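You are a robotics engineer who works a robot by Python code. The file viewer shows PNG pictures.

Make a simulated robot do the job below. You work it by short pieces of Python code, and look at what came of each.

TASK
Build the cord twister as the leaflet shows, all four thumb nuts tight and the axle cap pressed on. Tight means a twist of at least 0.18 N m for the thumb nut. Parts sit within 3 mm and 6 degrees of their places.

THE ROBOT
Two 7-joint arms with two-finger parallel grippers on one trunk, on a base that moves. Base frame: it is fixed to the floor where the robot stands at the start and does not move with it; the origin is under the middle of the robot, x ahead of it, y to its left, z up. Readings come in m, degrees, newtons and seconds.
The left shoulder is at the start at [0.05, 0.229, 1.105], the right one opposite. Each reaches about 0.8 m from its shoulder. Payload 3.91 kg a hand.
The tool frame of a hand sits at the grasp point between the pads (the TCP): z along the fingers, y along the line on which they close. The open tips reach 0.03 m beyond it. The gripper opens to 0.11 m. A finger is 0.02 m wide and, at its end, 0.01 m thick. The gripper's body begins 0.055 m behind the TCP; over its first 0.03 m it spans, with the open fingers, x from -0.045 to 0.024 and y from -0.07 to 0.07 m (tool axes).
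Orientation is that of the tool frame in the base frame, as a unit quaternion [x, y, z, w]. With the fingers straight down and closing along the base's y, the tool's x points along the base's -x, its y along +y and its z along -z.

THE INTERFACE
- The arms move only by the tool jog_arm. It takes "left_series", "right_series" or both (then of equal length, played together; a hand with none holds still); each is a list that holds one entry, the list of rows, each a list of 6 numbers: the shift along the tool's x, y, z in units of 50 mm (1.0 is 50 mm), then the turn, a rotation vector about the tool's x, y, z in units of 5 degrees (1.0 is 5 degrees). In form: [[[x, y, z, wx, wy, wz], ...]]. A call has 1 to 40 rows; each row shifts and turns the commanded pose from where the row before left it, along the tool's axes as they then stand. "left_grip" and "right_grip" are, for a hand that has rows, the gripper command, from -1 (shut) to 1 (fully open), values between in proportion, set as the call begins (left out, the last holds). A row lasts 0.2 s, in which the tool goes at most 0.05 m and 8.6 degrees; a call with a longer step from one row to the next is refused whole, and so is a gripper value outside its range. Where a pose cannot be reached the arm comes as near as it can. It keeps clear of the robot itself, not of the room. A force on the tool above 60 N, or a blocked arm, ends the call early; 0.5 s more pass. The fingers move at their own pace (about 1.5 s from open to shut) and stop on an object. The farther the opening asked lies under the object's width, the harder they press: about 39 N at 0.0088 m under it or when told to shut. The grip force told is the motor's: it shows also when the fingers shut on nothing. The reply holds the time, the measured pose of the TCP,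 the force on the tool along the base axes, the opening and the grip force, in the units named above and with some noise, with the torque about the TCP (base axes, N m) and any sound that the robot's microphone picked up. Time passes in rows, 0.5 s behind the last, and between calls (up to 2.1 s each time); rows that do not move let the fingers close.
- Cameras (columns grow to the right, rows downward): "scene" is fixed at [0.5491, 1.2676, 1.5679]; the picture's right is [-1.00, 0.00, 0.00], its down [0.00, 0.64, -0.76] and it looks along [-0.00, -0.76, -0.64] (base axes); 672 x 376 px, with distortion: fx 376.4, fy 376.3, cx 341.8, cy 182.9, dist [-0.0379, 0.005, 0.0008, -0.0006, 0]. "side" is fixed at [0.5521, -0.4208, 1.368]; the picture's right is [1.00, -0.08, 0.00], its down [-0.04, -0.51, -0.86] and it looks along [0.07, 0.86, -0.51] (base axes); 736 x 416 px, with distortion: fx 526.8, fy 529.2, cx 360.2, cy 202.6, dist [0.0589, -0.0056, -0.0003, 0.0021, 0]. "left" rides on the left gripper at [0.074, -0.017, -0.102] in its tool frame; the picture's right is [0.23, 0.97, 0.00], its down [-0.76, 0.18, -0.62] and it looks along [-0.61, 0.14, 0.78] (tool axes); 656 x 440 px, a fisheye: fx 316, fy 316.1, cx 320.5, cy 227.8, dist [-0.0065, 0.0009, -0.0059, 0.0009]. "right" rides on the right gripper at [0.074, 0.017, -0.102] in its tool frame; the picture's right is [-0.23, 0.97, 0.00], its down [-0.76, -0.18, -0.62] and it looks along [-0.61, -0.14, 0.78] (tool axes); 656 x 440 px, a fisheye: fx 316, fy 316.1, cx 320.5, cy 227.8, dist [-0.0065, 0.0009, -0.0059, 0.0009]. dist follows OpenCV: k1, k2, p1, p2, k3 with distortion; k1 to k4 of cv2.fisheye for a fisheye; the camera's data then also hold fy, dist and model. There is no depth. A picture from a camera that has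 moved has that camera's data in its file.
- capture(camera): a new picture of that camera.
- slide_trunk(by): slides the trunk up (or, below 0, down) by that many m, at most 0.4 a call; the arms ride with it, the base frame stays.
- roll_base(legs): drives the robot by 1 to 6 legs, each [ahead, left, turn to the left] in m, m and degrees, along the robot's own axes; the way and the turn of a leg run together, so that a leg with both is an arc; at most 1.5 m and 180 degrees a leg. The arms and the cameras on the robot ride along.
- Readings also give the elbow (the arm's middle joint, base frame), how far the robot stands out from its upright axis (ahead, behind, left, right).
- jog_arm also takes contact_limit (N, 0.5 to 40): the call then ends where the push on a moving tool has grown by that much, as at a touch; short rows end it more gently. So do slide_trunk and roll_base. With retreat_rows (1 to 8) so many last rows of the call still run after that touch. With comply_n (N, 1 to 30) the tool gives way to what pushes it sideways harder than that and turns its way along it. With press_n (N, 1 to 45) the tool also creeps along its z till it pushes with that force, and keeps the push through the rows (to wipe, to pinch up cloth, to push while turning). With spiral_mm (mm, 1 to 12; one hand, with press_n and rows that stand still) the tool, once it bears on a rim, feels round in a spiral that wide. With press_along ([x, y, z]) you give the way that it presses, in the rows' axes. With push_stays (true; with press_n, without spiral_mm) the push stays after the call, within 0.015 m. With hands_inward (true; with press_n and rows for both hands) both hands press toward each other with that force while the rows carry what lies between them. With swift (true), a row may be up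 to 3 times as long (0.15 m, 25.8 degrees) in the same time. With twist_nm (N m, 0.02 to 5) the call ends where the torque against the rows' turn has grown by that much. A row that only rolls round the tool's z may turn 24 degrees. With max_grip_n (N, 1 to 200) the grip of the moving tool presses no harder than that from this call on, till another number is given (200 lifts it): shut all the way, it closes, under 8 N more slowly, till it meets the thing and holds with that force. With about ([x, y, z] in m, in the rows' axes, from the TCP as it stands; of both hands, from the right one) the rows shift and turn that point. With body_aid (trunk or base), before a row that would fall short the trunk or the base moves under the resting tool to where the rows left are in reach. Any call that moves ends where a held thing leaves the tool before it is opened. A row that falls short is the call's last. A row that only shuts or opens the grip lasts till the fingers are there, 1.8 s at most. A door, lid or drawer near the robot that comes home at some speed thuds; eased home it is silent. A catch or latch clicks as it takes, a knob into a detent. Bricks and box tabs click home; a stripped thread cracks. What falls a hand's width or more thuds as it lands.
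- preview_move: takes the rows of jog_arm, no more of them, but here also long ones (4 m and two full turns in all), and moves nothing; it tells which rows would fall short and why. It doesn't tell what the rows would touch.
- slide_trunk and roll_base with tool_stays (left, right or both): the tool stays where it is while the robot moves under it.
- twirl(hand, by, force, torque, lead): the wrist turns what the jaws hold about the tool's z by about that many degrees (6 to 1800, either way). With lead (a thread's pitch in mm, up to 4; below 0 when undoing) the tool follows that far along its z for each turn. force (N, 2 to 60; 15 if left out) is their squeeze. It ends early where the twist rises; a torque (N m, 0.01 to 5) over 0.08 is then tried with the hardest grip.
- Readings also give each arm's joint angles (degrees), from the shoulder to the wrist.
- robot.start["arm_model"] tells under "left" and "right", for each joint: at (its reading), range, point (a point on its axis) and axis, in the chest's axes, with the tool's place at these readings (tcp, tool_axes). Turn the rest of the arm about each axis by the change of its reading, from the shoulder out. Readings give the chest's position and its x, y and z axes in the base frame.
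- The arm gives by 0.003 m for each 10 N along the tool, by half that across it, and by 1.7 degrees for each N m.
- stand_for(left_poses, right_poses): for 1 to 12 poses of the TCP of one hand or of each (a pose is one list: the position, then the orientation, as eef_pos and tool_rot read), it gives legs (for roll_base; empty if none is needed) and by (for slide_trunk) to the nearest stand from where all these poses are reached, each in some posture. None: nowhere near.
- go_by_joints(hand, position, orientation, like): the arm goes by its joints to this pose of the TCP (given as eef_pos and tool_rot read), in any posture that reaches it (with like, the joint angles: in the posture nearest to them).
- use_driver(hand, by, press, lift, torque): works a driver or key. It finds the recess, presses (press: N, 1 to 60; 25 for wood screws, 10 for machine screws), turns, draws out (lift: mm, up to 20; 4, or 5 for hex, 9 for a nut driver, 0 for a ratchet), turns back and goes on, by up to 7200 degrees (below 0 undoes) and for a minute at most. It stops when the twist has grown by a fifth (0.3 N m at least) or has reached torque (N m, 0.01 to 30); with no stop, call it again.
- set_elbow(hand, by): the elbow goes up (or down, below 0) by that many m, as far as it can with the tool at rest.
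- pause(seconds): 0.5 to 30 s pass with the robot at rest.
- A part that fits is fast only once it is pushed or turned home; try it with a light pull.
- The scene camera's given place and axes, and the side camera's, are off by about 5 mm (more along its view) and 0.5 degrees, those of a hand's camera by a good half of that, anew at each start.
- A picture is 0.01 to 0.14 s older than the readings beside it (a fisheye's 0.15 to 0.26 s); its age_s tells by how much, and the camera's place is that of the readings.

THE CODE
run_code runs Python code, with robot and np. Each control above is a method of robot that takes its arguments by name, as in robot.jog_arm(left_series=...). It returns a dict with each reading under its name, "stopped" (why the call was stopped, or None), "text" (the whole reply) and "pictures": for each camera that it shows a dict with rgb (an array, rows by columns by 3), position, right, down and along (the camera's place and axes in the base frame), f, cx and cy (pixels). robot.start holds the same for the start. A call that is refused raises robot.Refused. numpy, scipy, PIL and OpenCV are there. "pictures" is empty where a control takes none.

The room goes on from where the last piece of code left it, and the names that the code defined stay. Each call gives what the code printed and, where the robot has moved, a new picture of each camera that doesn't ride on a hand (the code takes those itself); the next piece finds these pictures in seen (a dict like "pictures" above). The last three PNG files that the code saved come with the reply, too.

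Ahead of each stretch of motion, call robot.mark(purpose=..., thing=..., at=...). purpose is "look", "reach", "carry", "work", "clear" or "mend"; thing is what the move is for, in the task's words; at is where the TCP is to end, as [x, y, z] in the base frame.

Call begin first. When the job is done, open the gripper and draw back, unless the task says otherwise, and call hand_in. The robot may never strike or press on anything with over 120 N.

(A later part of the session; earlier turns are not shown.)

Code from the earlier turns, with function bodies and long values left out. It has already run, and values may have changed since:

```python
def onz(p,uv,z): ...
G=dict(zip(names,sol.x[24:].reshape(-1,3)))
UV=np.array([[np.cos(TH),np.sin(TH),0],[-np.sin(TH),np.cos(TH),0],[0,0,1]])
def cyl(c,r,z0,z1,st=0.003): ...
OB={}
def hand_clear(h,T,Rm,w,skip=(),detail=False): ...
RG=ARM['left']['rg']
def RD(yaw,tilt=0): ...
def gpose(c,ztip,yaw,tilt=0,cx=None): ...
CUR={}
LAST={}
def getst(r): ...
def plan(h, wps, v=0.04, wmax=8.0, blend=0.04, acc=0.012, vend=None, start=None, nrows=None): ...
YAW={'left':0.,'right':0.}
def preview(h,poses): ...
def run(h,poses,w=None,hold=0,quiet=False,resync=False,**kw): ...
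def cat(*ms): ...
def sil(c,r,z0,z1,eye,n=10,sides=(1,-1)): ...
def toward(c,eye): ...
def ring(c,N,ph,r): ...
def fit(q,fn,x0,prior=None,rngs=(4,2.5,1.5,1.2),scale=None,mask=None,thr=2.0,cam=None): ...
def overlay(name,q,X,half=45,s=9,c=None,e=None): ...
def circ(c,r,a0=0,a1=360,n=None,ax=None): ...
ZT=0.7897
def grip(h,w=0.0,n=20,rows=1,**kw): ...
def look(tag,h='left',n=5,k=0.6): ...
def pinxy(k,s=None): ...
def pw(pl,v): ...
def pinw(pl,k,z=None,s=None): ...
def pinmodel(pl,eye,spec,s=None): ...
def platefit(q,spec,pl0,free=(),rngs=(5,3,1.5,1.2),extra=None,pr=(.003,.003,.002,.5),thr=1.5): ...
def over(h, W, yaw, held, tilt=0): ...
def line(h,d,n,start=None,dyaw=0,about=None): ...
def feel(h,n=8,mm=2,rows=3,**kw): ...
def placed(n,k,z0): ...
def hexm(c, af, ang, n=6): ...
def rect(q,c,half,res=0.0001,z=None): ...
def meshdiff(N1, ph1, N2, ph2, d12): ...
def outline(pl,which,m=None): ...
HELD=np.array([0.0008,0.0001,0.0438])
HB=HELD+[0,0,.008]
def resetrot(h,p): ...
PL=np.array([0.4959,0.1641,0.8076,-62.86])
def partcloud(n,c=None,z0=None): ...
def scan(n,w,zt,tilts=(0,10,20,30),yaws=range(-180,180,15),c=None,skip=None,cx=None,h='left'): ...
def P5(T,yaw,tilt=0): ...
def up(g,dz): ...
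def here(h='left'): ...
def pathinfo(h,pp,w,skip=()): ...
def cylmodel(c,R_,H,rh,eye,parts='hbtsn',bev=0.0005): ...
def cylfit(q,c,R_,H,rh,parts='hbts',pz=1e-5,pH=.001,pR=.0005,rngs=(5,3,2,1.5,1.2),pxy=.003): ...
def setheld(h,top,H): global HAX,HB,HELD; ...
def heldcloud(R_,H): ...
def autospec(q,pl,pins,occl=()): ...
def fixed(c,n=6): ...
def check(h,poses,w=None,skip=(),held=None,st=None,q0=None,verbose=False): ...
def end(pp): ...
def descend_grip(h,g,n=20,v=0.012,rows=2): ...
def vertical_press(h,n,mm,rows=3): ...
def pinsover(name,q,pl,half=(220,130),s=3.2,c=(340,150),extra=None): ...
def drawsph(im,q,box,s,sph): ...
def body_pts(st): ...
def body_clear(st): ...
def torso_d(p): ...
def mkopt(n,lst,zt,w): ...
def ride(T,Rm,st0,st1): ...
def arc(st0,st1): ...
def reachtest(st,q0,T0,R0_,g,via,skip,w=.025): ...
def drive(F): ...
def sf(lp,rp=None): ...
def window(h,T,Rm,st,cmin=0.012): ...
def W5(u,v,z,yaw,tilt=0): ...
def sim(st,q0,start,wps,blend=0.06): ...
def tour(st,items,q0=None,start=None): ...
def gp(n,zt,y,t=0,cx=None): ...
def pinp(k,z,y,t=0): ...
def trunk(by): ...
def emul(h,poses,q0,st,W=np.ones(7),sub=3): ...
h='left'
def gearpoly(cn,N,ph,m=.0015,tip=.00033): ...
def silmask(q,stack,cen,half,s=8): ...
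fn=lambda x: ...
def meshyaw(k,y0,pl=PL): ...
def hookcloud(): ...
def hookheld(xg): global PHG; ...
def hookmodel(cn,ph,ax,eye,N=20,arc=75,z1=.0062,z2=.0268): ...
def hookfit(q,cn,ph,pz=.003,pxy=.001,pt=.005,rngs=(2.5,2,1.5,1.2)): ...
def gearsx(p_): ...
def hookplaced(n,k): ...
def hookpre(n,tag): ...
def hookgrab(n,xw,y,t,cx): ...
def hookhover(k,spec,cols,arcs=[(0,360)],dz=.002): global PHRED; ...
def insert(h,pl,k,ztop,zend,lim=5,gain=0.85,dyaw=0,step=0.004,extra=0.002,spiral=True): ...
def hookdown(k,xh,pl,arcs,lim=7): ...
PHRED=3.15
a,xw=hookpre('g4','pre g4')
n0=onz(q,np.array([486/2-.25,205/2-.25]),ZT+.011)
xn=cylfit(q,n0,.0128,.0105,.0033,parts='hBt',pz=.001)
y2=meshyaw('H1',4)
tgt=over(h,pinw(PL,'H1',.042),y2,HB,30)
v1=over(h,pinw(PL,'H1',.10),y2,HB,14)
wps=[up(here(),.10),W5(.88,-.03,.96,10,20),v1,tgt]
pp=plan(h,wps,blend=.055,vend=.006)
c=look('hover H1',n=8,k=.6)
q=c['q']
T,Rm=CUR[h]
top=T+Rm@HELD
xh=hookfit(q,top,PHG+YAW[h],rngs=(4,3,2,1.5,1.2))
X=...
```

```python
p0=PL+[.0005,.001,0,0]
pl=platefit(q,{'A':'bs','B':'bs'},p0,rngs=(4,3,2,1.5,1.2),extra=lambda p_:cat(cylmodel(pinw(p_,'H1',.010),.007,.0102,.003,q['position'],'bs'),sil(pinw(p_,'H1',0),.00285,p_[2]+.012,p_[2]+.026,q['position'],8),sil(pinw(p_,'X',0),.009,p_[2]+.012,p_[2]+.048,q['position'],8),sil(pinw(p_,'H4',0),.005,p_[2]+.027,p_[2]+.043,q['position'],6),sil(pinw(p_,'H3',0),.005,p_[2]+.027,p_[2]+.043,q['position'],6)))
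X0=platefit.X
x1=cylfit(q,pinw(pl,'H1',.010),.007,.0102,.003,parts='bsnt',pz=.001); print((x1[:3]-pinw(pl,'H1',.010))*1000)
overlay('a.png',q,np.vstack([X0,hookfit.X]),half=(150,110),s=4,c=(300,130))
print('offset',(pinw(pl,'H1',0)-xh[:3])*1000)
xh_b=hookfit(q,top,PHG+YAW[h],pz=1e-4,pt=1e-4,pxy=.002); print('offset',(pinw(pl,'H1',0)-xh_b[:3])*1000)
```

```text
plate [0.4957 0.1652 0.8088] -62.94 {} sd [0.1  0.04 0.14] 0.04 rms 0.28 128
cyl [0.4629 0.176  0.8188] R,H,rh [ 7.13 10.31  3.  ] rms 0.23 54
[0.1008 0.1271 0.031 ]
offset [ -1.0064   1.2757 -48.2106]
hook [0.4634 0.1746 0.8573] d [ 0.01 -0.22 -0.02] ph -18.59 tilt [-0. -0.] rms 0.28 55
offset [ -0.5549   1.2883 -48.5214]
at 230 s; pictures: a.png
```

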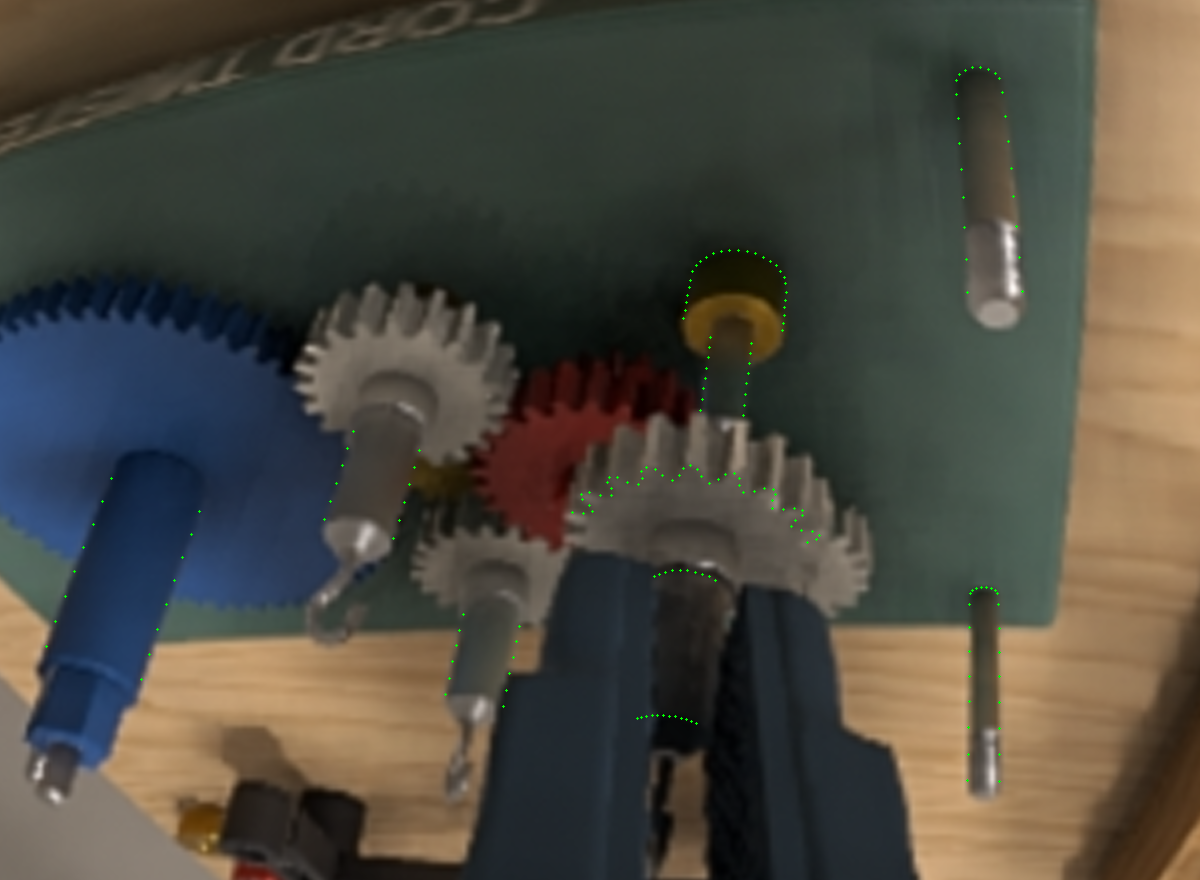

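```python
d=hookdown('H1',(xh+xh_b)/2*np.array([1,1,1,1,0,0]),pl,[(190,260)])
```

```text
held [ 6.9614 -0.1606 40.8022] [10.9513 -0.1656 47.7363]
dyaw 0.3287467099908383
offset [ -0.78   1.28 -30.37] gap 10.1
t232.1 l [0.4487 0.1731 0.8846] ytr [ 4.5 30.3 -0.1] err [ 0.1 -1.6 20. ] F [0.4, 0.1, 1.0] M [0.02, 0.02, -0.02] w 0.009 14.1 q [55.1, 44.0, -105.6, 131.0, 26.7, -104.1, 144.6] phi 98.0 stop: stopped in row 6 (left hand): the force on the tool changed by as much as was asked; the commanded pose now lies on the row's line, as far along as the tool got
   >> left joints allow a turn about the tool's z of: [350.0, -100.0]
   >> stops so far: 1
   >> stopped in row 6 (left hand): the force on the tool changed by as much as was asked; the commanded pose now lies on the row's line, as far along as the tool got
bottom now at 29.1 mm
t233.4 l [0.4485 0.1732 0.8846] ytr [ 4.4 30.3 -0.3] err [-0.2  0.1 20.1] F [-0.4, 1.1, 1.1] M [0.0, 0.01, -0.02] w 0.009 14.1 q [54.9, 44.1, -105.4, 131.0, 26.6, -104.2, 144.5] phi 98.0 stop: stopped in row 4 (left hand): the force on the tool changed by as much as was asked; the commanded pose now lies on the row's line, as far along as the tool got
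   >> left joints allow a turn about the tool's z of: [350.0, -100.0]
   >> stops so far: 1
   >> stopped in row 4 (left hand): the force on the tool changed by as much as was asked; the commanded pose now lies on the row's line, as far along as the tool got
second push: bottom at 29.1 mm
hook [0.4621 0.1747 0.8461] d [-0.78  0.56  0.4 ] ph -18.46 tilt [ 0.05 -0.01] rms 0.31 65
red [0.4965 0.1634 0.8268 0.4742 0.0004 0.0031] hook-red [-34.34  11.32  19.32] nominal [-32.82  10.62   0.  ] top over plate 37.323585092017275
at 233 s; pictures: scene, side, a.png
```

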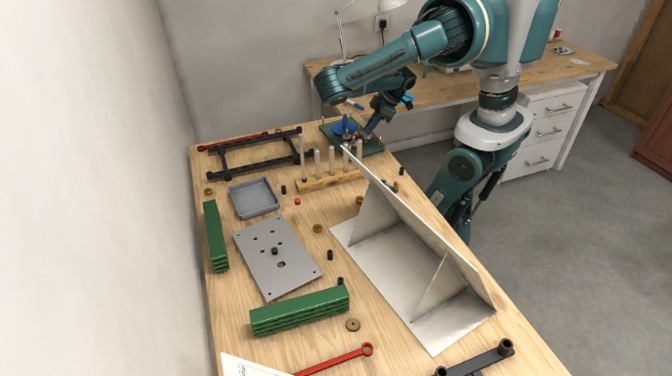

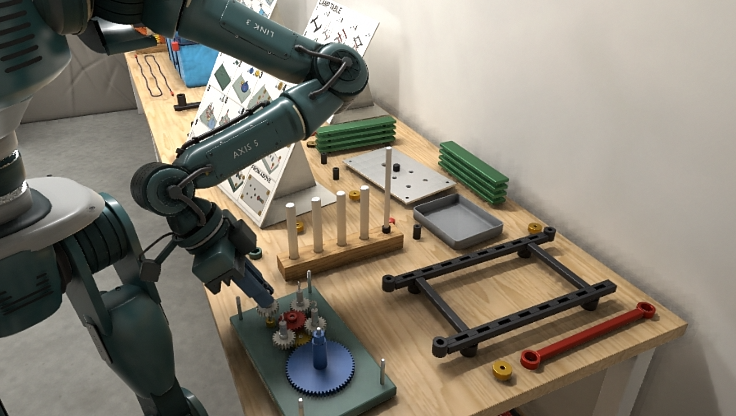

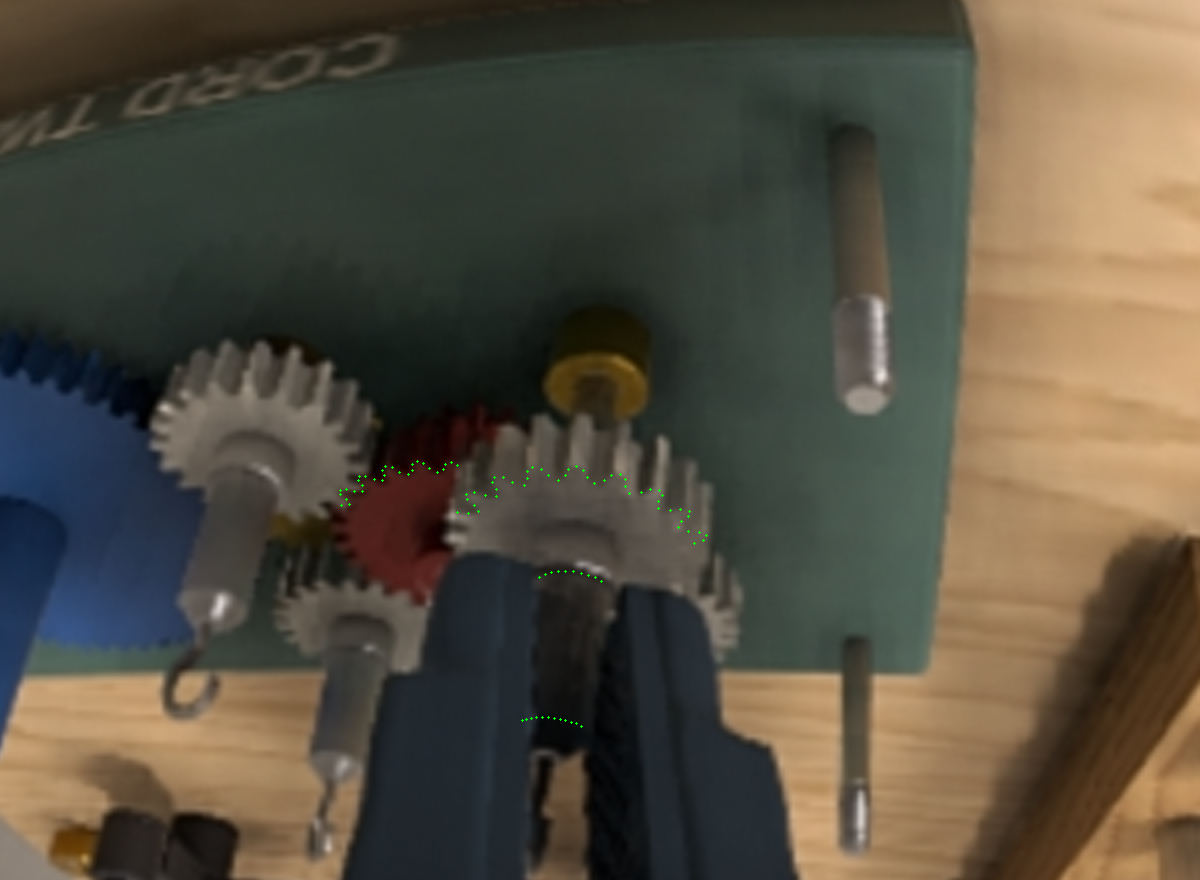

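```python
q=d['q']
def h1extra(p_): return cat(cylmodel(pinw(p_,'H1',.010),.007,.0102,.003,q['position'],'bs'),sil(pinw(p_,'H1',0),.00285,p_[2]+.012,p_[2]+.018,q['position'],5),sil(pinw(p_,'X',0),.009,p_[2]+.012,p_[2]+.048,q['position'],8),sil(pinw(p_,'H4',0),.005,p_[2]+.027,p_[2]+.043,q['position'],6),sil(pinw(p_,'H3',0),.005,p_[2]+.027,p_[2]+.043,q['position'],6))
pl2=platefit(q,{'A':'bs','B':'bs'},pl,rngs=(4,3,2,1.5,1.2),extra=h1extra); X0=platefit.X
T,Rm=CUR[h]; top=T+Rm@HELD
for kw in ({},dict(pz=1e-4,pt=1e-4,pxy=.002)):
    xh2=hookfit(q,top,PHG+YAW[h],**kw); print('offset',(pinw(pl2,'H1',0)-xh2[:3])*1000)
# bottom outline of the teeth against the pin
cb=pinw(pl2,'H1',.0375)
xh3=hookfit(q,cb,PHG+YAW[h],pz=1e-4,pt=1e-4,pxy=.002); print('offset if on the tip',(pinw(pl2,'H1',0)-xh3[:3])*1000)
overlay('a.png',q,np.vstack([X0,hookfit.X]),half=(70,70),s=7,c=(335,150))
```

```text
plate [0.497  0.164  0.8076] -62.96 {} sd [0.1  0.04 0.13] 0.04 rms 0.29 122
hook [0.4621 0.1747 0.8461] d [-0.78  0.56  0.4 ] ph -18.46 tilt [ 0.05 -0.01] rms 0.31 65
offset [  2.0699  -0.0424 -38.4903]
hook [0.4627 0.1747 0.8457] d [-0.24  0.59  0.01] ph -18.65 tilt [ 0. -0.] rms 0.29 64
offset [  1.5323  -0.0677 -38.1037]
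hook [0.4635 0.1748 0.8451] d [-0.7   0.13  0.03] ph -18.98 tilt [-0.  0.] rms 0.25 60
offset if on the tip [  0.698   -0.1264 -37.533 ]
at 233 s; pictures: a.png
```

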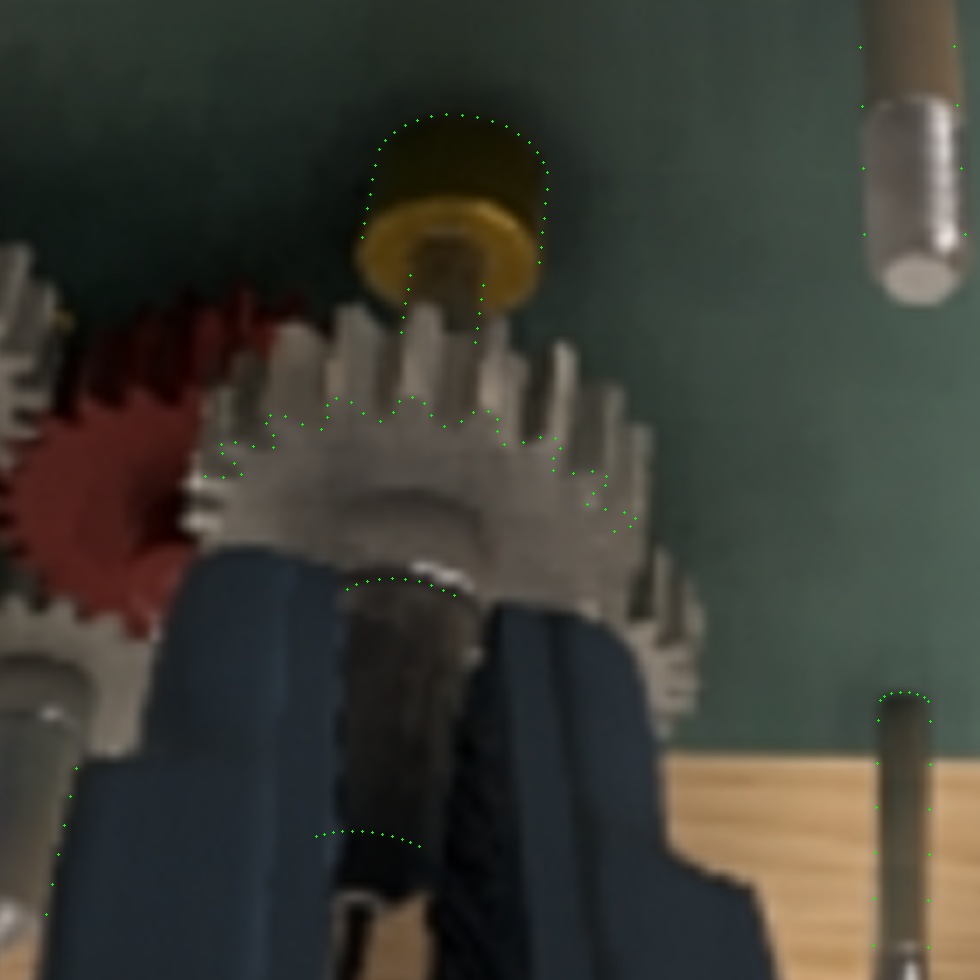

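```python
B=CUR[h][0]+CUR[h][1]@HB; rest=B[2]-pl2[2]-.010+.001
p=line(h,[.0015,0,0],1); p+=line(h,[0,0,-.003],2,p[-1]); p+=line(h,[0,0,-rest+.003],5,p[-1])
r=run(h,p,contact_limit=8); print(((CUR[h][0]+CUR[h][1]@HB)[2]-pl2[2])*1000)
d=look('seated H1',n=6); q=d['q']; T,Rm=CUR[h]; top=T+Rm@HELD
xh2=hookfit(q,top,PHG+YAW[h]); print('top over plate',(xh2[2]-pl2[2])*1000)
overlay('a.png',q,hookfit.X,half=(150,110),s=4,c=(330,130))
```

```text
t235.3 l [0.4502 0.174  0.8631] ytr [ 4.4 30.3 -0.4] err [ 0.3  0.7 -0.3] F [-0.7, -2.0, 0.4] M [-0.05, -0.01, -0.02] w 0.009 14.8 q [53.0, 43.8, -106.4, 127.9, 24.0, -101.4, 144.4] phi 98.0 stop: None
   >> left joints allow a turn about the tool's z of: [340.0, -100.0]
   >> stops so far: 1
9.000000000000007
hook [0.4643 0.1749 0.8247] d [-0.25  0.45  0.12] ph -18.97 tilt [ 0.12 -0.09] rms 0.25 61
top over plate 17.048722323517175
at 235 s; pictures: scene, side, a.png
```

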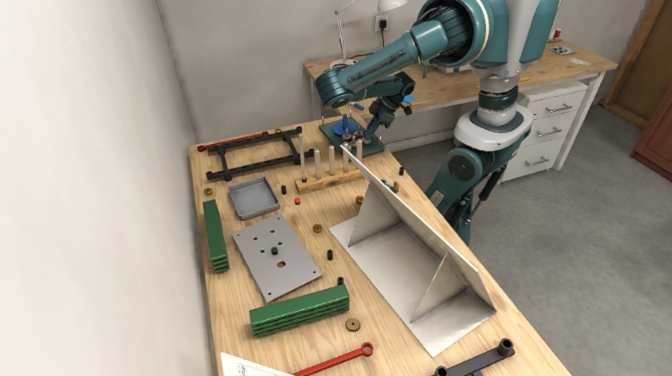

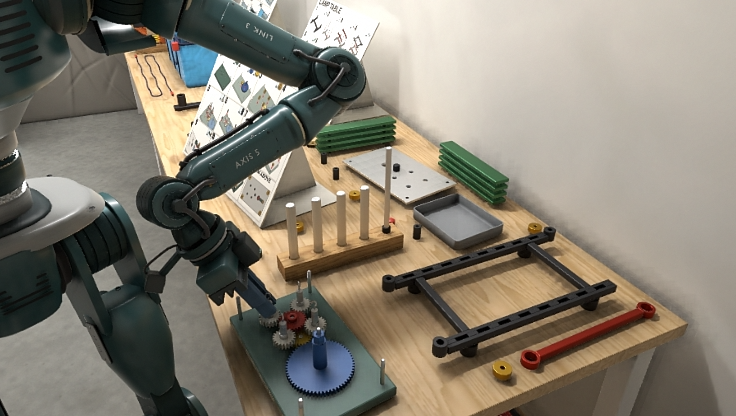

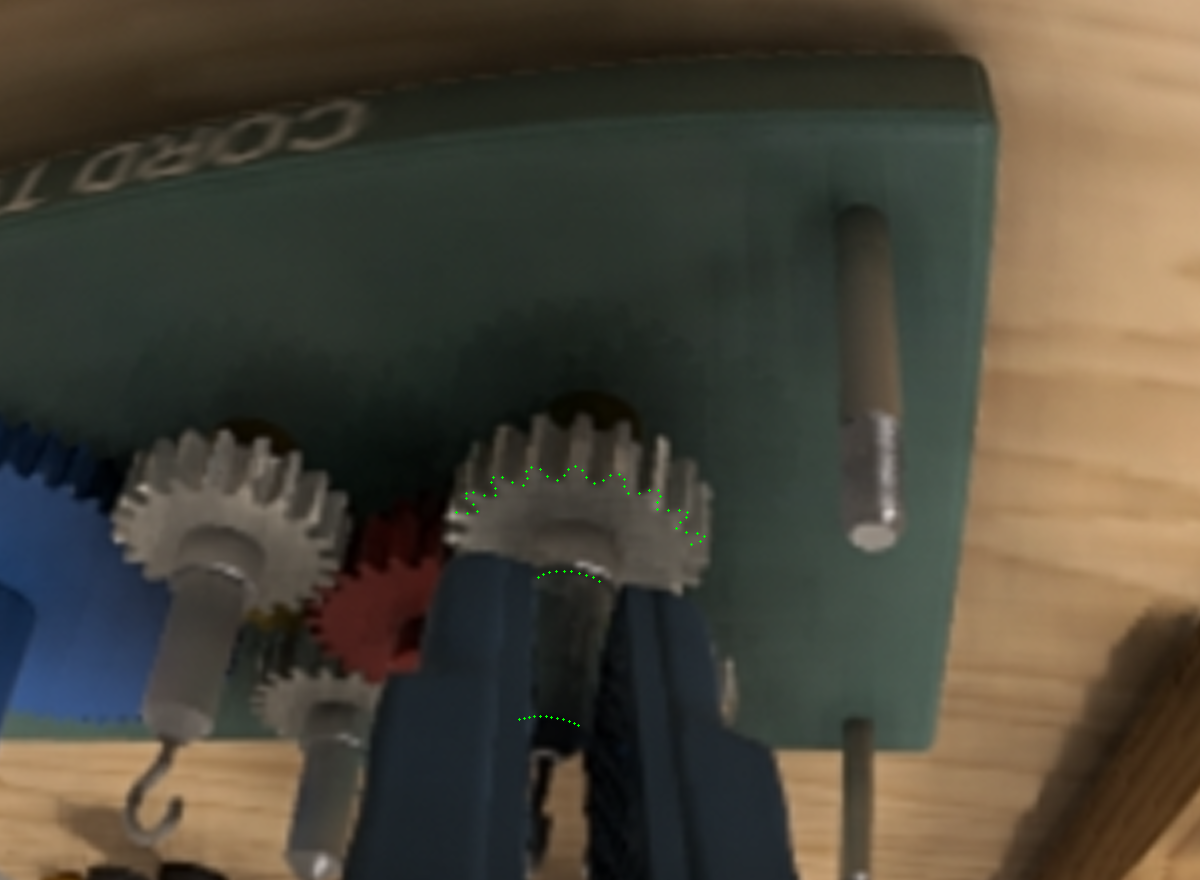

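```python
hookplaced('g4','H1'); st=getst(LAST)
s0=(CUR[h][0]+[0,0,.0],CUR[h][1])
print('sp1')
for y,t in [(-60,0),(-60,-10),(-60,-20),(-30,-10),(-30,-20),(-90,-15),(0,-15),(0,0),(60,15),(90,15),(-150,15),(-120,0)]:
    g=gp('sp1',.008,y,t,0); hc=hand_clear(h,g[:3],RD(y,t),.024,skip=('sp1',))
    print(y,t,int(hc*1000),end=''); tour(st,[('',[up(here(),.05),up(g,.075),g])],start=s0)
q1=np.array([70,45,-92,105,62,-80,104.]); s1=(UV.T@[.6,-.08,.95],RD(-10,0))
q1=sim(st,LAST['left_joint angles'],CUR[h],[up(here(),.06),P5(s1[0],-10,0)])[1]; print(q1.round())
print('sp2')
for y,t in [(45,0),(40,-5),(30,-10),(15,-10),(15,-20),(0,-15),(-45,-10),(-60,-20),(120,20),(135,10),(-120,10),(-150,10)]:
    g=gp('sp2',.008,y,t,0); hc=hand_clear(h,g[:3],RD(y,t),.022,skip=('sp2',))
    print(y,t,int(hc*1000),end=''); tour(st,[('',[W5(.86,-.02,.95,y*.7,t*.7),up(g,.13),g])],q0=q1,start=s1)
for n in ('sp3','sp4'):
  print(n)
  for y,t in [(-60,0),(-30,0),(60,0),(90,0),(120,0),(90,10),(120,10),(105,20),(120,20),(150,15),(-60,-10),(-60,-20),(-30,-15)]:
    g=gp(n,.008,y,t,0); hc=hand_clear(h,g[:3],RD(y,t),.024,skip=(n,))
    print(y,t,int(hc*1000),end=''); tour(st,[('',[W5(.90,-.02,.95,y*.4,0),W5(.92,.28,.95,y*.9,t),up(g,.08),g])],q0=q1,start=s1)
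```

```text
sp1
-60 0 46            arm  83@13/14 j3:  2 torso  54 short 53 q[65, 62, -144, 139, 15, -62, 92]
-60 -10 47            arm  83@ 0/14 j3:  2 torso  57 short 39 q[72, 57, -144, 136, 35, -59, 85]
-60 -20 47            arm  83@ 0/15 j3:  2 torso  58 short 22 q[77, 50, -145, 131, 55, -57, 78]
-30 -10 44            arm  82@11/12 j3:  2 torso  57 short 37 q[72, 63, -144, 136, 35, -53, 109]
-30 -20 37            arm  59@12/13 j3:  2 torso  60 short 27 q[77, 62, -144, 131, 57, -48, 94]
-90 -15 47            arm  83@ 0/18 j3:  2 torso  56 short 34 q[72, 46, -145, 135, 41, -67, 63]
0 -15 45            arm  61@10/11 j3:  2 torso  58 short 30 q[73, 71, -144, 134, 40, -43, 126]
0 0 49            arm  83@ 9/10 j3:  2 torso  53 short 50 q[65, 62, -145, 139, 15, -62, 152]
60 15 55            arm   0@ 7/12 j6:  2 torso  38 short 25 q[-18, 51, -50, 137, 11, -100, 169]
90 15 47            arm  -2@ 8/16 j6:  2 torso  51 short 42 q[-35, 30, -20, 135, 8, -107, 169]
-150 15 45            arm  68@23/24 j3:  2 torso  54 short 38 q[69, 77, -144, 135, 27, -37, -21]
-120 0 55            arm  81@20/21 j4:  2 torso  54 short 44 q[65, 62, -144, 139, 15, -62, 31]
[ 72.  63. -90. 110.  76. -78.  84.]
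sp2
45 0 12            arm  12@15/16 j4: 34 torso 269 short  0 q[56, 83, -100, 80, 95, -46, 86]
40 -5 14            arm  29@15/16 j4: 34 torso 269 short  0 q[55, 82, -99, 75, 105, -48, 71]
30 -10 4            arm  47@15/16 j4: 34 torso 269 short  0 q[54, 80, -97, 69, 112, -54, 53]
15 -10 -12            arm  47@15/16 j4: 34 torso 269 short  0 q[54, 79, -97, 68, 110, -56, 41]
15 -20 1            arm  60@15/16 j6: 29 torso 270 short  0 q[51, 72, -92, 52, 119, -69, 29]
0 -15 -11            arm  52@15/16 j6: 31 torso 270 short  0 q[54, 74, -95, 61, 110, -65, 24]
-45 -10 9            arm  33@15/16 j6: 33 torso 269 short  0 q[57, 77, -98, 72, 95, -60, -6]
-60 -20 10            arm  33@15/16 j6: 25 torso 270 short  0 q[59, 71, -98, 68, 89, -70, -16]
120 20 10            arm  32@21/22 j7:  6 torso 266 short  0 q[56, 71, -94, 68, 87, -72, 164]
135 10 9            arm  -7@21/24 j7:  2 torso 266 short  0 q[0, 55, 0, 72, 53, -90, 166]
-120 10 11            arm  41@19/20 j4: 34 torso 267 short  0 q[56, 83, -101, 72, 116, -47, -99]
-150 10 21            arm  47@22/23 j4: 34 torso 267 short  0 q[55, 80, -99, 69, 113, -54, -127]
sp3
-60 0 30            arm  11@23/24 j3:  9 torso 270 short  0 q[72, 113, -137, 84, 116, -29, -61]
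-30 0 29            arm  11@23/24 j3:  9 torso 270 short  0 q[71, 112, -137, 84, 116, -28, -32]
60 0 34            arm  12@23/24 j3: 10 torso 270 short  0 q[70, 112, -137, 84, 118, -27, 57]
90 0 29            arm  12@23/24 j3: 10 torso 270 short  0 q[69, 111, -137, 84, 119, -27, 87]
120 0 30            arm  12@24/25 j3: 10 torso 269 short  0 q[68, 111, -136, 84, 120, -27, 116]
90 10 24            arm   0@23/24 j3: 17 torso 270 short  0 q[60, 108, -129, 91, 89, -26, 120]
120 10 30            arm  14@24/25 j3: 18 torso 269 short  0 q[60, 107, -129, 87, 102, -32, 138]
105 20 27            arm   0@23/24 j3: 22 torso 270 short  0 q[57, 104, -125, 91, 79, -39, 148]
120 20 29            arm  11@24/25 j7: 20 torso 269 short  0 q[57, 102, -124, 87, 91, -42, 152]
150 15 25            arm  30@27/28 j7: 11 torso 269 short  0 q[60, 102, -128, 79, 114, -41, 158]
-60 -10 30            arm  14@23/24 j3: 17 torso 270 short  0 q[61, 107, -129, 87, 102, -32, -42]
-60 -20 29            arm  12@23/24 j3: 23 torso 270 short  0 q[56, 102, -123, 87, 91, -41, -28]
-30 -15 25            arm  31@23/24 j3: 20 torso 270 short  0 q[58, 102, -127, 79, 115, -41, -23]
sp4
-60 0 25            arm   8@25/26 j3:  2 torso 269 short  0 q[89, 123, -145, 71, 117, -39, -80]
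-30 0 15            arm   7@25/26 j3:  2 torso 269 short  0 q[89, 123, -144, 71, 116, -39, -49]
60 0 22            arm   8@25/26 j3:  2 torso 269 short  0 q[88, 123, -145, 71, 117, -39, 40]
90 0 28            arm   7@25/26 j3:  2 torso 269 short  0 q[89, 123, -145, 71, 116, -39, 70]
120 0 25            arm   8@25/26 j3:  2 torso 270 short  0 q[89, 123, -145, 71, 117, -39, 100]
90 10 27            arm   7@25/26 j3:  3 torso 269 short  0 q[75, 116, -144, 80, 104, -27, 93]
120 10 28            arm  18@25/26 j3:  2 torso 270 short  0 q[76, 113, -144, 75, 112, -33, 116]
105 20 24            arm   9@25/26 j3:  7 torso 269 short  0 q[66, 108, -139, 82, 89, -31, 131]
120 20 27            arm  21@25/26 j3:  6 torso 270 short  0 q[67, 106, -140, 78, 101, -35, 134]
150 15 20            arm  39@27/29 j3:  2 torso 269 short  0 q[63, 101, -144, 68, 138, -37, 132]
-60 -10 28            arm  18@25/26 j3:  2 torso 269 short  0 q[76, 113, -144, 75, 112, -34, -64]
-60 -20 27            arm  21@25/26 j3:  7 torso 269 short  0 q[65, 106, -140, 78, 102, -35, -46]
-30 -15 20            arm  40@25/26 j3:  2 torso 269 short  0 q[64, 102, -145, 68, 137, -37, -47]
at 235 s; pictures: none, as the robot has not moved
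```

```python
for dz in (0,.022):
  s_=(st[0],st[1],st[2],st[3]+dz); print('dz',dz)
  for y,t in [(-60,-25),(-60,-32),(-45,-30),(-30,-30),(-75,-30),(-15,-30)]:
    g=gp('sp1',.008,y,t,0); hc=hand_clear(h,g[:3],RD(y,t),.024,skip=('sp1',))
    wps=[up(here(),.045),P5([.43,.215,.905],y*.6,0),up(g,.05)+[0,-.02,0,0,0],g]
    print(y,t,int(hc*1000),end=''); tour(s_,[('',wps)],start=(CUR[h][0]+[0,0,dz],CUR[h][1]))
for y,t in [(-60,-32),(-30,-30)]:
    g=gp('sp1',.008,y,t,0); wps=[up(here(),.045),P5([.43,.215,.905],y*.6,0),up(g,.05)+[0,-.02,0,0,0],g]
    pp=plan(h,wps,blend=.03); check(h,pp,w=.022,verbose=True); preview(h,pp)
```

```text
dz 0
-60 -25 47            arm  75@14/15 j4:  3 torso  66 short  0 q[57, 59, -119, 128, 61, -71, 64]
-60 -32 48            arm  74@15/16 j4:  3 torso  66 short  0 q[58, 55, -118, 123, 70, -74, 60]
-45 -30 36            arm  62@14/15 j4:  3 torso  67 short  0 q[55, 62, -115, 124, 71, -68, 67]
-30 -30 23            arm  41@13/14 j4:  4 torso  67 short  0 q[52, 68, -112, 124, 74, -61, 72]
-75 -30 47            arm  83@ 0/17 j4:  3 torso  66 short  0 q[60, 50, -122, 126, 64, -78, 56]
-15 -30 8            arm  25@12/13 j4:  4 torso  67 short  0 q[49, 74, -109, 124, 76, -54, 79]
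dz 0.022
-60 -25 47            arm  81@14/15 j4:  6 torso  77 short  0 q[57, 56, -122, 124, 60, -68, 64]
-60 -32 48            arm  77@15/16 j4:  6 torso  77 short  0 q[58, 53, -120, 119, 70, -71, 60]
-45 -30 36            arm  62@13/14 j4:  7 torso  77 short  0 q[55, 60, -117, 120, 71, -64, 66]
-30 -30 23            arm  41@12/13 j4:  7 torso  77 short  0 q[52, 65, -114, 120, 74, -58, 72]
-75 -30 47            arm  90@16/17 j4:  6 torso  76 short  0 q[59, 48, -125, 122, 63, -74, 56]
-15 -30 8            arm  25@12/13 j4:  7 torso  78 short  0 q[48, 71, -111, 120, 76, -51, 78]
rows 16 hand [('sp1', (3, 14)), ('g4', (4, 2)), ('pinA', (22, 8)), ('block', (87, 11))] arm 74 mm @15 joint 4 margin 4 @5 short 0.0 maxstep 10 end q [  58.   55. -118.  123.   70.  -74.   60.]
[[  54.   44. -106.  129.   25. -102.  144.   84.]
 [  55.   46. -105.  132.   27. -104.  143.   88.]
 [  57.   50. -105.  136.   28.  -99.  138.   97.]
 [  59.   54. -105.  139.   31.  -93.  131.   96.]
 [  61.   58. -106.  140.   34.  -86.  122.   90.]
 [  62.   62. -106.  140.   38.  -80.  113.   88.]
 [  64.   64. -107.  140.   44.  -76.  104.   89.]
 [  65.   66. -108.  139.   50.  -73.   94.   91.]
 [  66.   66. -108.  138.   56.  -72.   86.   92.]
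 [  67.   65. -109.  136.   62.  -73.   78.   93.]
 [  66.   64. -111.  135.   67.  -74.   73.   94.]
 [  65.   61. -112.  133.   72.  -76.   68.   95.]
 [  64.   58. -114.  130.   74.  -78.   64.   97.]
 [  61.   56. -116.  127.   73.  -77.   61.   92.]
 [  59.   56. -117.  124.   71.  -75.   60.   80.]
 [  58.   55. -118.  123.   70.  -74.   60.   74.]]
preview: every row is in reach
rows 14 hand [('sp1', (2, 12)), ('g4', (4, 2)), ('pinA', (23, 6)), ('rod1', (44, 9))] arm 41 mm @13 joint 4 margin 4 @4 short 0.0 maxstep 9 end q [  52.   68. -111.  124.   74.  -61.   72.]
[[  54.   44. -106.  129.   25. -102.  144.   84.]
 [  55.   45. -105.  132.   27. -104.  144.   88.]
 [  57.   50. -104.  136.   30. -100.  139.   97.]
 [  58.   55. -103.  139.   34.  -93.  133.   93.]
 [  60.   59. -103.  140.   38.  -85.  125.   86.]
 [  61.   63. -103.  140.   44.  -79.  117.   83.]
 [  61.   66. -103.  139.   51.  -74.  108.   82.]
 [  62.   69. -104.  138.   58.  -71.   99.   81.]
 [  61.   70. -105.  136.   65.  -69.   92.   79.]
 [  60.   71. -106.  134.   71.  -68.   84.   77.]
 [  58.   70. -108.  131.   76.  -67.   77.   72.]
 [  55.   69. -110.  128.   76.  -64.   74.   64.]
 [  53.   68. -111.  125.   74.  -62.   73.   48.]
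 [  52.   68. -111.  124.   74.  -61.   72.   42.]]
preview: every row is in reach
at 235 s; pictures: scene, side
```

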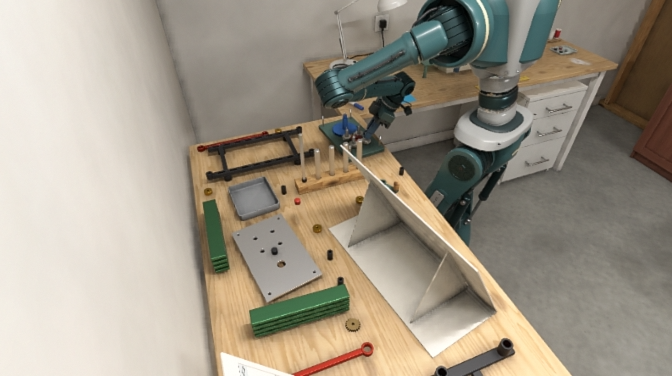

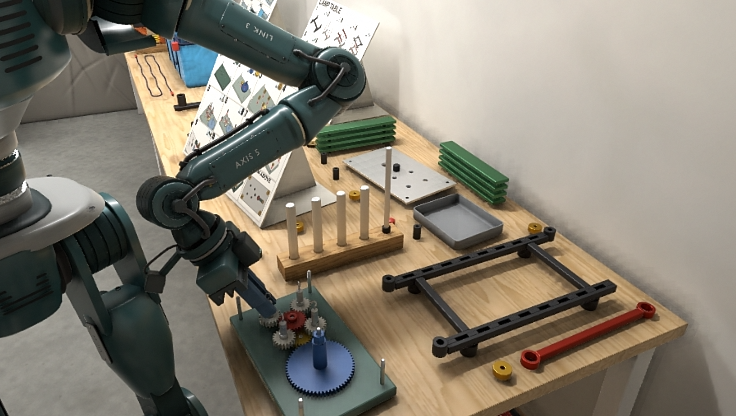

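```python
g=gp('sp1',.008,-60,-25,-.003)
wps=[up(here(),.045)-[0,0,0,0,8],P5([.435,.21,.905],-35,-14),up(g,.06)+[.005,-.025,0,0,0],up(g,.035)]
pp=plan(h,wps,blend=.025,vend=.008); check(h,pp,w=.023); print([int(hand_clear(h,p[0],p[1],.023)*1000) for p in pp]); preview(h,pp)
robot.mark(purpose='clear',thing='white hook gear',at=[float(v) for v in CUR[h][0]+[0,0,.045]])
grip(h,.023,n=None,rows=2)
e=look('released H1',n=6); q=e['q']
overlay('b.png',q,np.vstack([ring(pinw(pl2,'H1',.018),20,PHG+YAW[h],.0162)[0],ring(pinw(pl2,'M',.018),26,PHRED,.0207)[0]]),half=(150,110),s=4,c=(330,130))
robot.mark(purpose='reach',thing='black spacer',at=[float(v) for v in g[:3]])
r=run(h,pp,hold=3)
a=look('pre sp1',n=8); q=a['q']; cc=np.r_[G['sp1'][:2],ZT+.026]
overlay('a.png',q,cylmodel(cc,.007,.026,.0032,q['position'],'hbts')[0],half=(80,70),s=6)
```

```text
rows 16 hand [('g4', (4, 2)), ('sp1', (18, 15)), ('pinA', (22, 8)), ('block', (88, 11))] arm 68 mm @15 joint 4 margin 7 @4 short 0.0 maxstep 10 end q [  56.   63. -113.  135.   62.  -77.   64.]
[5, 6, 4, 6, 7, 9, 15, 25, 22, 24, 50, 88, 90, 31, 21, 18]
preview: every row is in reach
t236.0 l [0.4502 0.1732 0.8625] ytr [ 4.9 30.1 -0.3] err [ 0.1 -0.5 -0.8] F [0.5, -0.5, -0.3] M [-0.02, -0.01, -0.02] w 0.0228 0.0 q [52.8, 43.7, -106.2, 127.7, 24.1, -101.6, 144.7] phi 98.0 stop: None
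   >> left joints allow a turn about the tool's z of: [340.0, -100.0]
   >> stops so far: 1
t239.9 l [0.361  0.3125 0.8645] ytr [-60.  -25.1   0. ] err [0.6 0.1 0.4] F [0.8, 0.7, -0.4] M [0.03, 0.01, -0.01] w 0.0228 0.1 q [55.8, 62.9, -112.9, 134.6, 62.2, -77.6, 64.1] phi 80.0 stop: None
   >> left joints allow a turn about the tool's z of: [240.0, -110.0]
   >> stops so far: 1
at 240 s; pictures: scene, side, b.png, a.png
```

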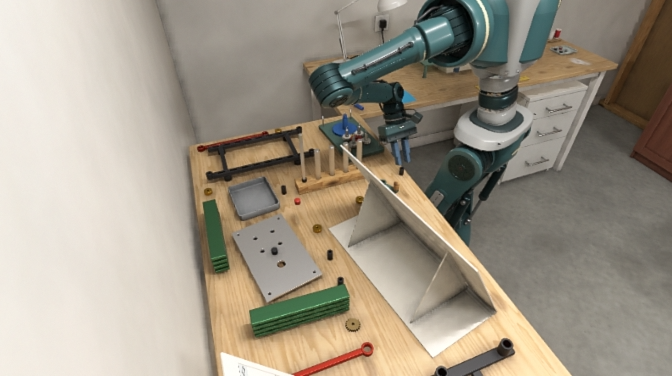

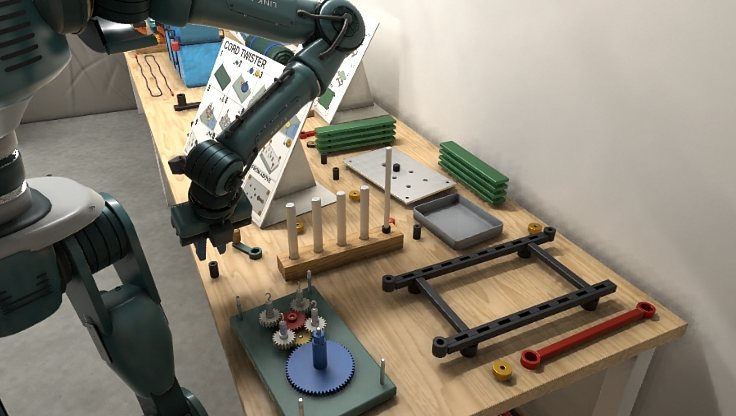

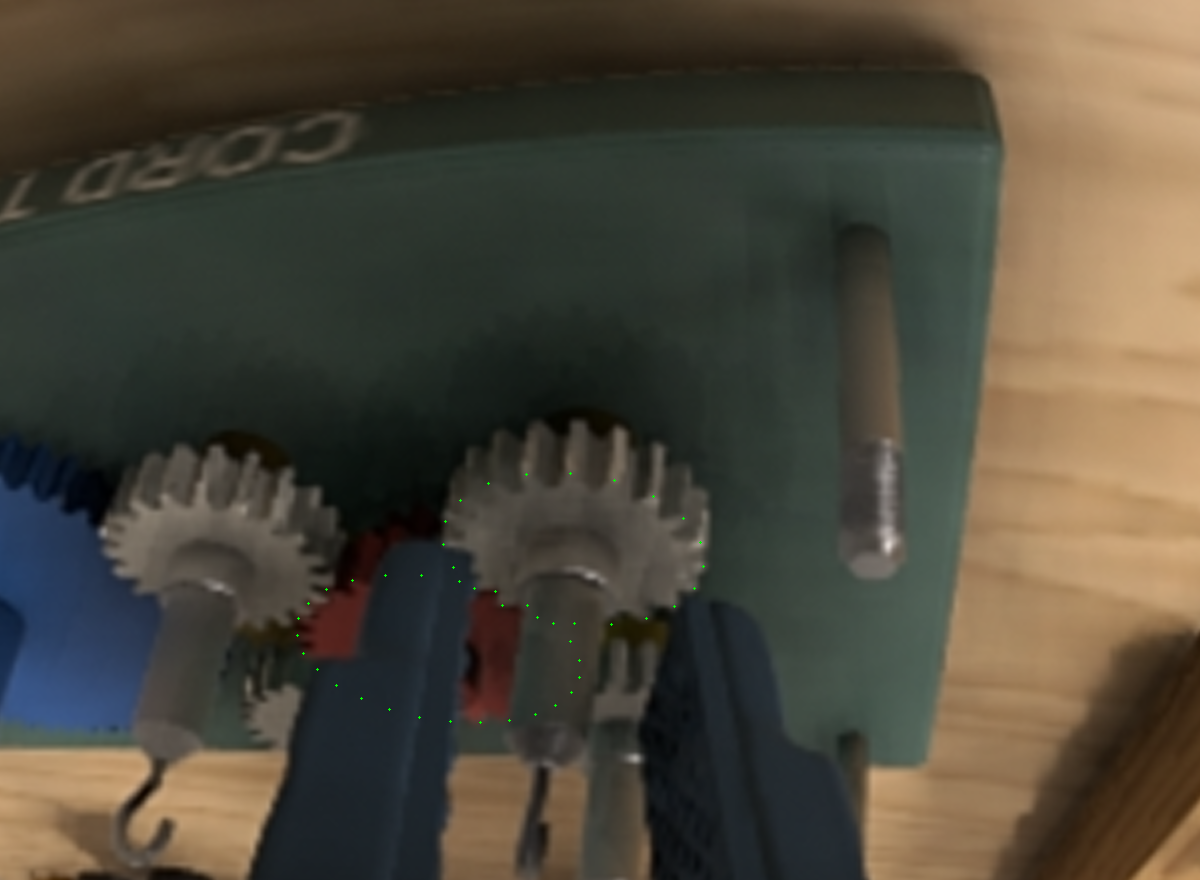

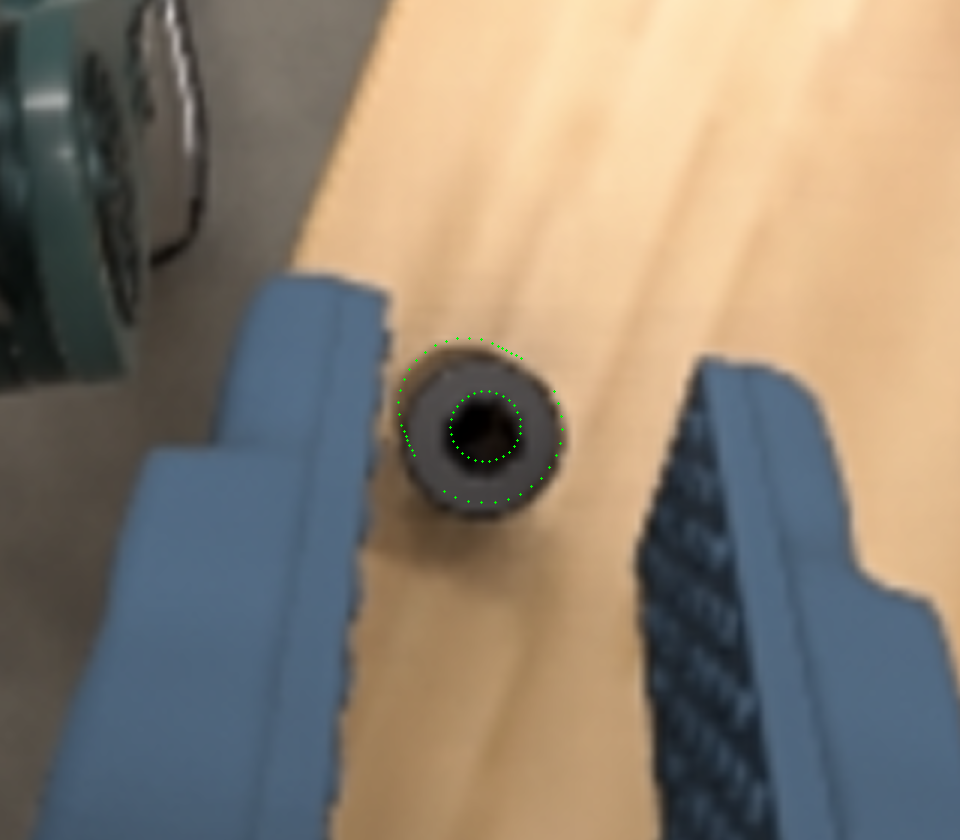

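```python
an=toward(cc,q['position'])
xs=fit(q,lambda x:cat(circ([x[0],x[1],cc[2]],x[2],n=30),circ([x[0],x[1],cc[2]-.0005],x[3],an+70,an+290,24)),[cc[0],cc[1],.0034,.0075],prior=[.003,.003,.0005,.0005],rngs=(3,2,1.5,1.2)); print(xs,fit.rms)
G['sp1']=np.r_[xs[:2],cc[2]]
g=gp('sp1',.007,-60,-25,-.0035)
robot.mark(purpose='reach',thing='black spacer',at=[float(v) for v in g[:3]])
r=run(h,plan(h,[g],v=.015,acc=.006),w=.025,contact_limit=4)
if not r['stopped']:
    grip(h,0,12,4)
    b=look('grip sp1',n=8); q=b['q']
    xs2=fit(q,lambda x:cat(circ([x[0],x[1],cc[2]],x[2],n=30),circ([x[0],x[1],cc[2]-.0005],x[3],-60-40,-60+40,12)),xs,prior=[.003,.003,.0005,.0005],rngs=(3,2,1.5,1.2)); print(xs2,fit.rms)
    overlay('a.png',q,cylmodel(np.r_[xs2[:2],cc[2]],xs2[3],.026,xs2[2],q['position'],'hbts')[0],half=(60,55),s=8)
```

```text
[0.3558 0.32   0.0035 0.0076] 0.18409921676532637
t241.8 l [0.3608 0.3116 0.8282] ytr [-60.  -25.2   0.1] err [ 0.2 -0.2  0.1] F [0.1, 0.0, -0.1] M [-0.02, 0.0, -0.01] w 0.0249 0.2 q [52.2, 59.6, -113.6, 128.2, 59.6, -74.0, 63.1] phi 79.0 stop: None
   >> left joints allow a turn about the tool's z of: [240.0, -110.0]
   >> stops so far: 1
t243.6 l [0.3608 0.3116 0.8282] ytr [-60.  -25.2   0.1] err [ 0.2 -0.2  0.1] F [-0.5, -0.9, 0.6] M [-0.03, 0.01, -0.02] w 0.0135 9.6 q [52.2, 59.6, -113.6, 128.2, 59.5, -74.0, 63.1] phi 79.0 stop: None
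   >> left joints allow a turn about the tool's z of: [240.0, -110.0]
   >> stops so far: 1
[0.3559 0.3205 0.0036 0.0069] 0.14871497866004166
at 244 s; pictures: scene, side, a.png
```

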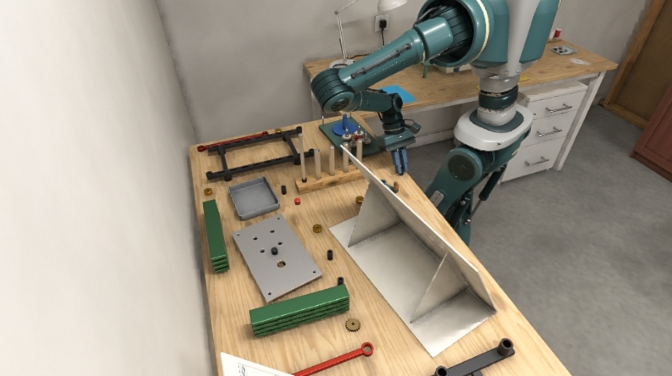

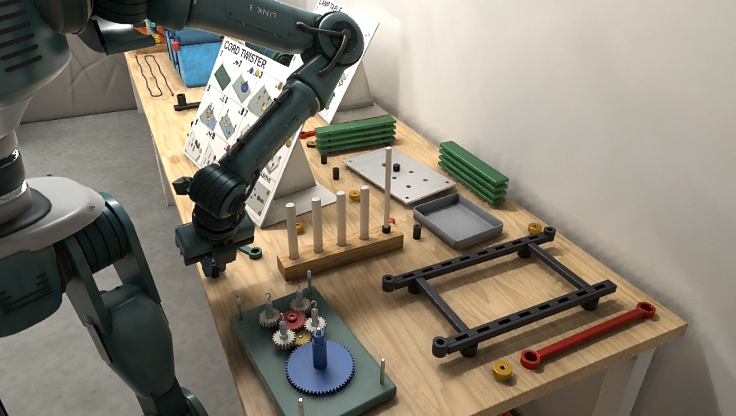

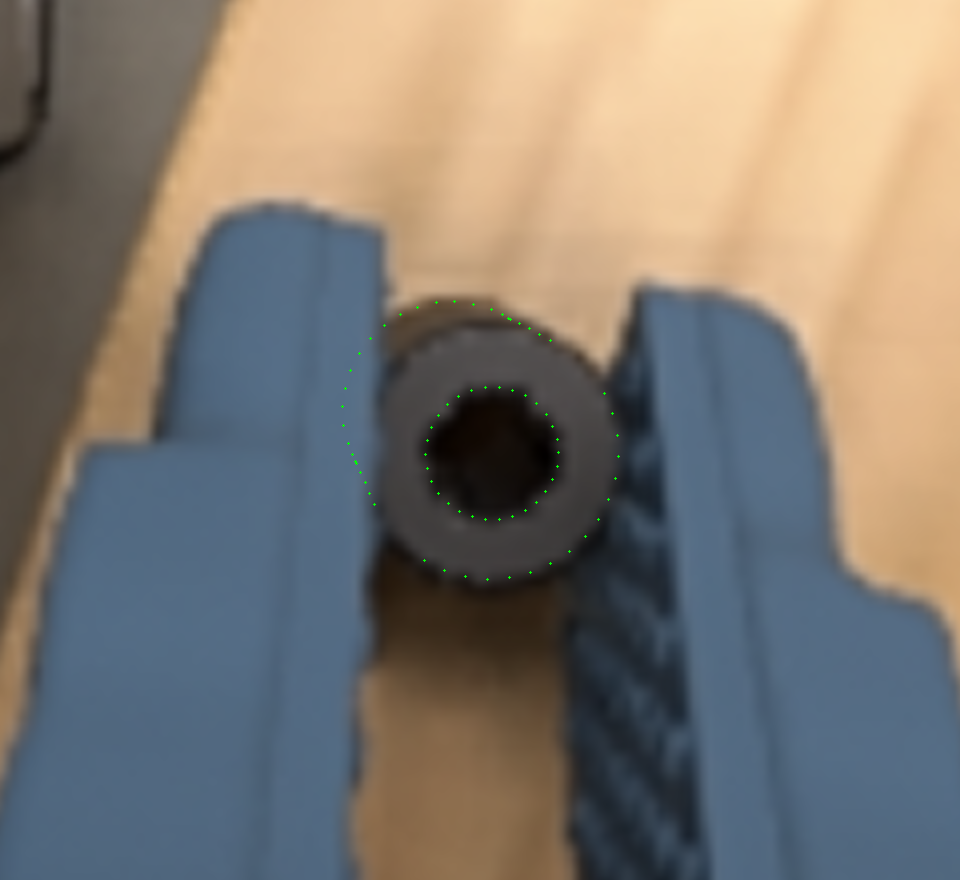

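```python
setheld(h,np.r_[xs2[:2],cc[2]],.026); print(HELD*1000,HB*1000); del OB['sp1']
def spcloud(): return np.vstack([cyl([0,0],.0075,-.026,0),circ([0,0,-.026],.004)[0]])@CUR[h][1]+HELD
for k,y2 in [('A',-60),('A',-75),('A',-90),('D',-60),('B',-60)]:
    tgt=over(h,pinw(PL,k,.053),y2,HB,-25); endp=up(tgt,-.053)
    print(k,y2,hand_clear(h,endp[:3],RD(y2,-25),.023,skip=('pin'+k,'base'),detail=True))
    pp=plan(h,[up(here(),.03)+[.008,-.02,0,0,0],up(tgt,.008)+[-.008,.02,0,0,0],tgt],blend=.03,vend=.006); check(h,pp,held=spcloud())
```

```text
[ 3.8503 -0.09   15.6232] [-7.178  -0.1381 39.1684]
A -60 [(-0.0003, 'g4'), (0.0149, 'g1'), (0.0215, 'co4'), (0.0297, 'g3')]
rows 9 hand [('pinA', (18, 8)), ('crank', (54, 0)), ('block', (86, 2))] arm 63 mm @0 joint 4 margin 14 @2 short 0.0 maxstep 6 end q [  67.   49. -101.  118.   84.  -86.   56.]
  held [64 69 84 63 38 22 14 11 10]
A -75 [(0.0062, 'g4'), (0.0186, 'co4'), (0.021, 'g1'), (0.0312, 'red')]
rows 9 hand [('pinA', (18, 8)), ('crank', (54, 0)), ('block', (86, 2))] arm 63 mm @0 joint 4 margin 14 @2 short 0.0 maxstep 5 end q [  68.   45. -103.  118.   80.  -90.   47.]
  held [64 69 85 63 39 22 14 11 10]
A -90 [(0.0085, 'g4'), (0.018, 'co4'), (0.0184, 'g1'), (0.0328, 'red')]
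rows 10 hand [('pinA', (18, 9)), ('crank', (54, 0)), ('block', (86, 2))] arm 63 mm @0 joint 4 margin 14 @2 short 0.0 maxstep 5 end q [  69.   42. -106.  120.   77.  -93.   38.]
  held [64 68 83 68 51 34 21 13 11 10]
D -60 [(0.0176, 'blue'), (0.0594, 'pinX'), (0.0971, 'g1'), (0.112, 'g2')]
rows 15 hand [('pinA', (2, 5)), ('g1', (9, 7)), ('g4', (9, 6)), ('pinD', (18, 14))] arm 63 mm @0 joint 4 margin 14 @1 short 0.1 maxstep 8 end q [ 72.  19. -95.  64.  93. -94.  31.]
  held [64 68 82 52 22  1 19 19 29 40 37 21 14 11 10]
B -60 [(0.0015, 'g3'), (0.0179, 'g2'), (0.0202, 'co2'), (0.0322, 'red')]
rows 11 hand [('pinB', (18, 10)), ('rod1', (26, 5)), ('crank', (54, 0))] arm 63 mm @0 joint 4 margin 14 @2 short 0.0 maxstep 6 end q [  70.   63. -102.  110.   85.  -86.   35.]
  held [64 66 69 60 40 36 32 19 13 11 10]
at 244 s; pictures: none, as the robot has not moved
```

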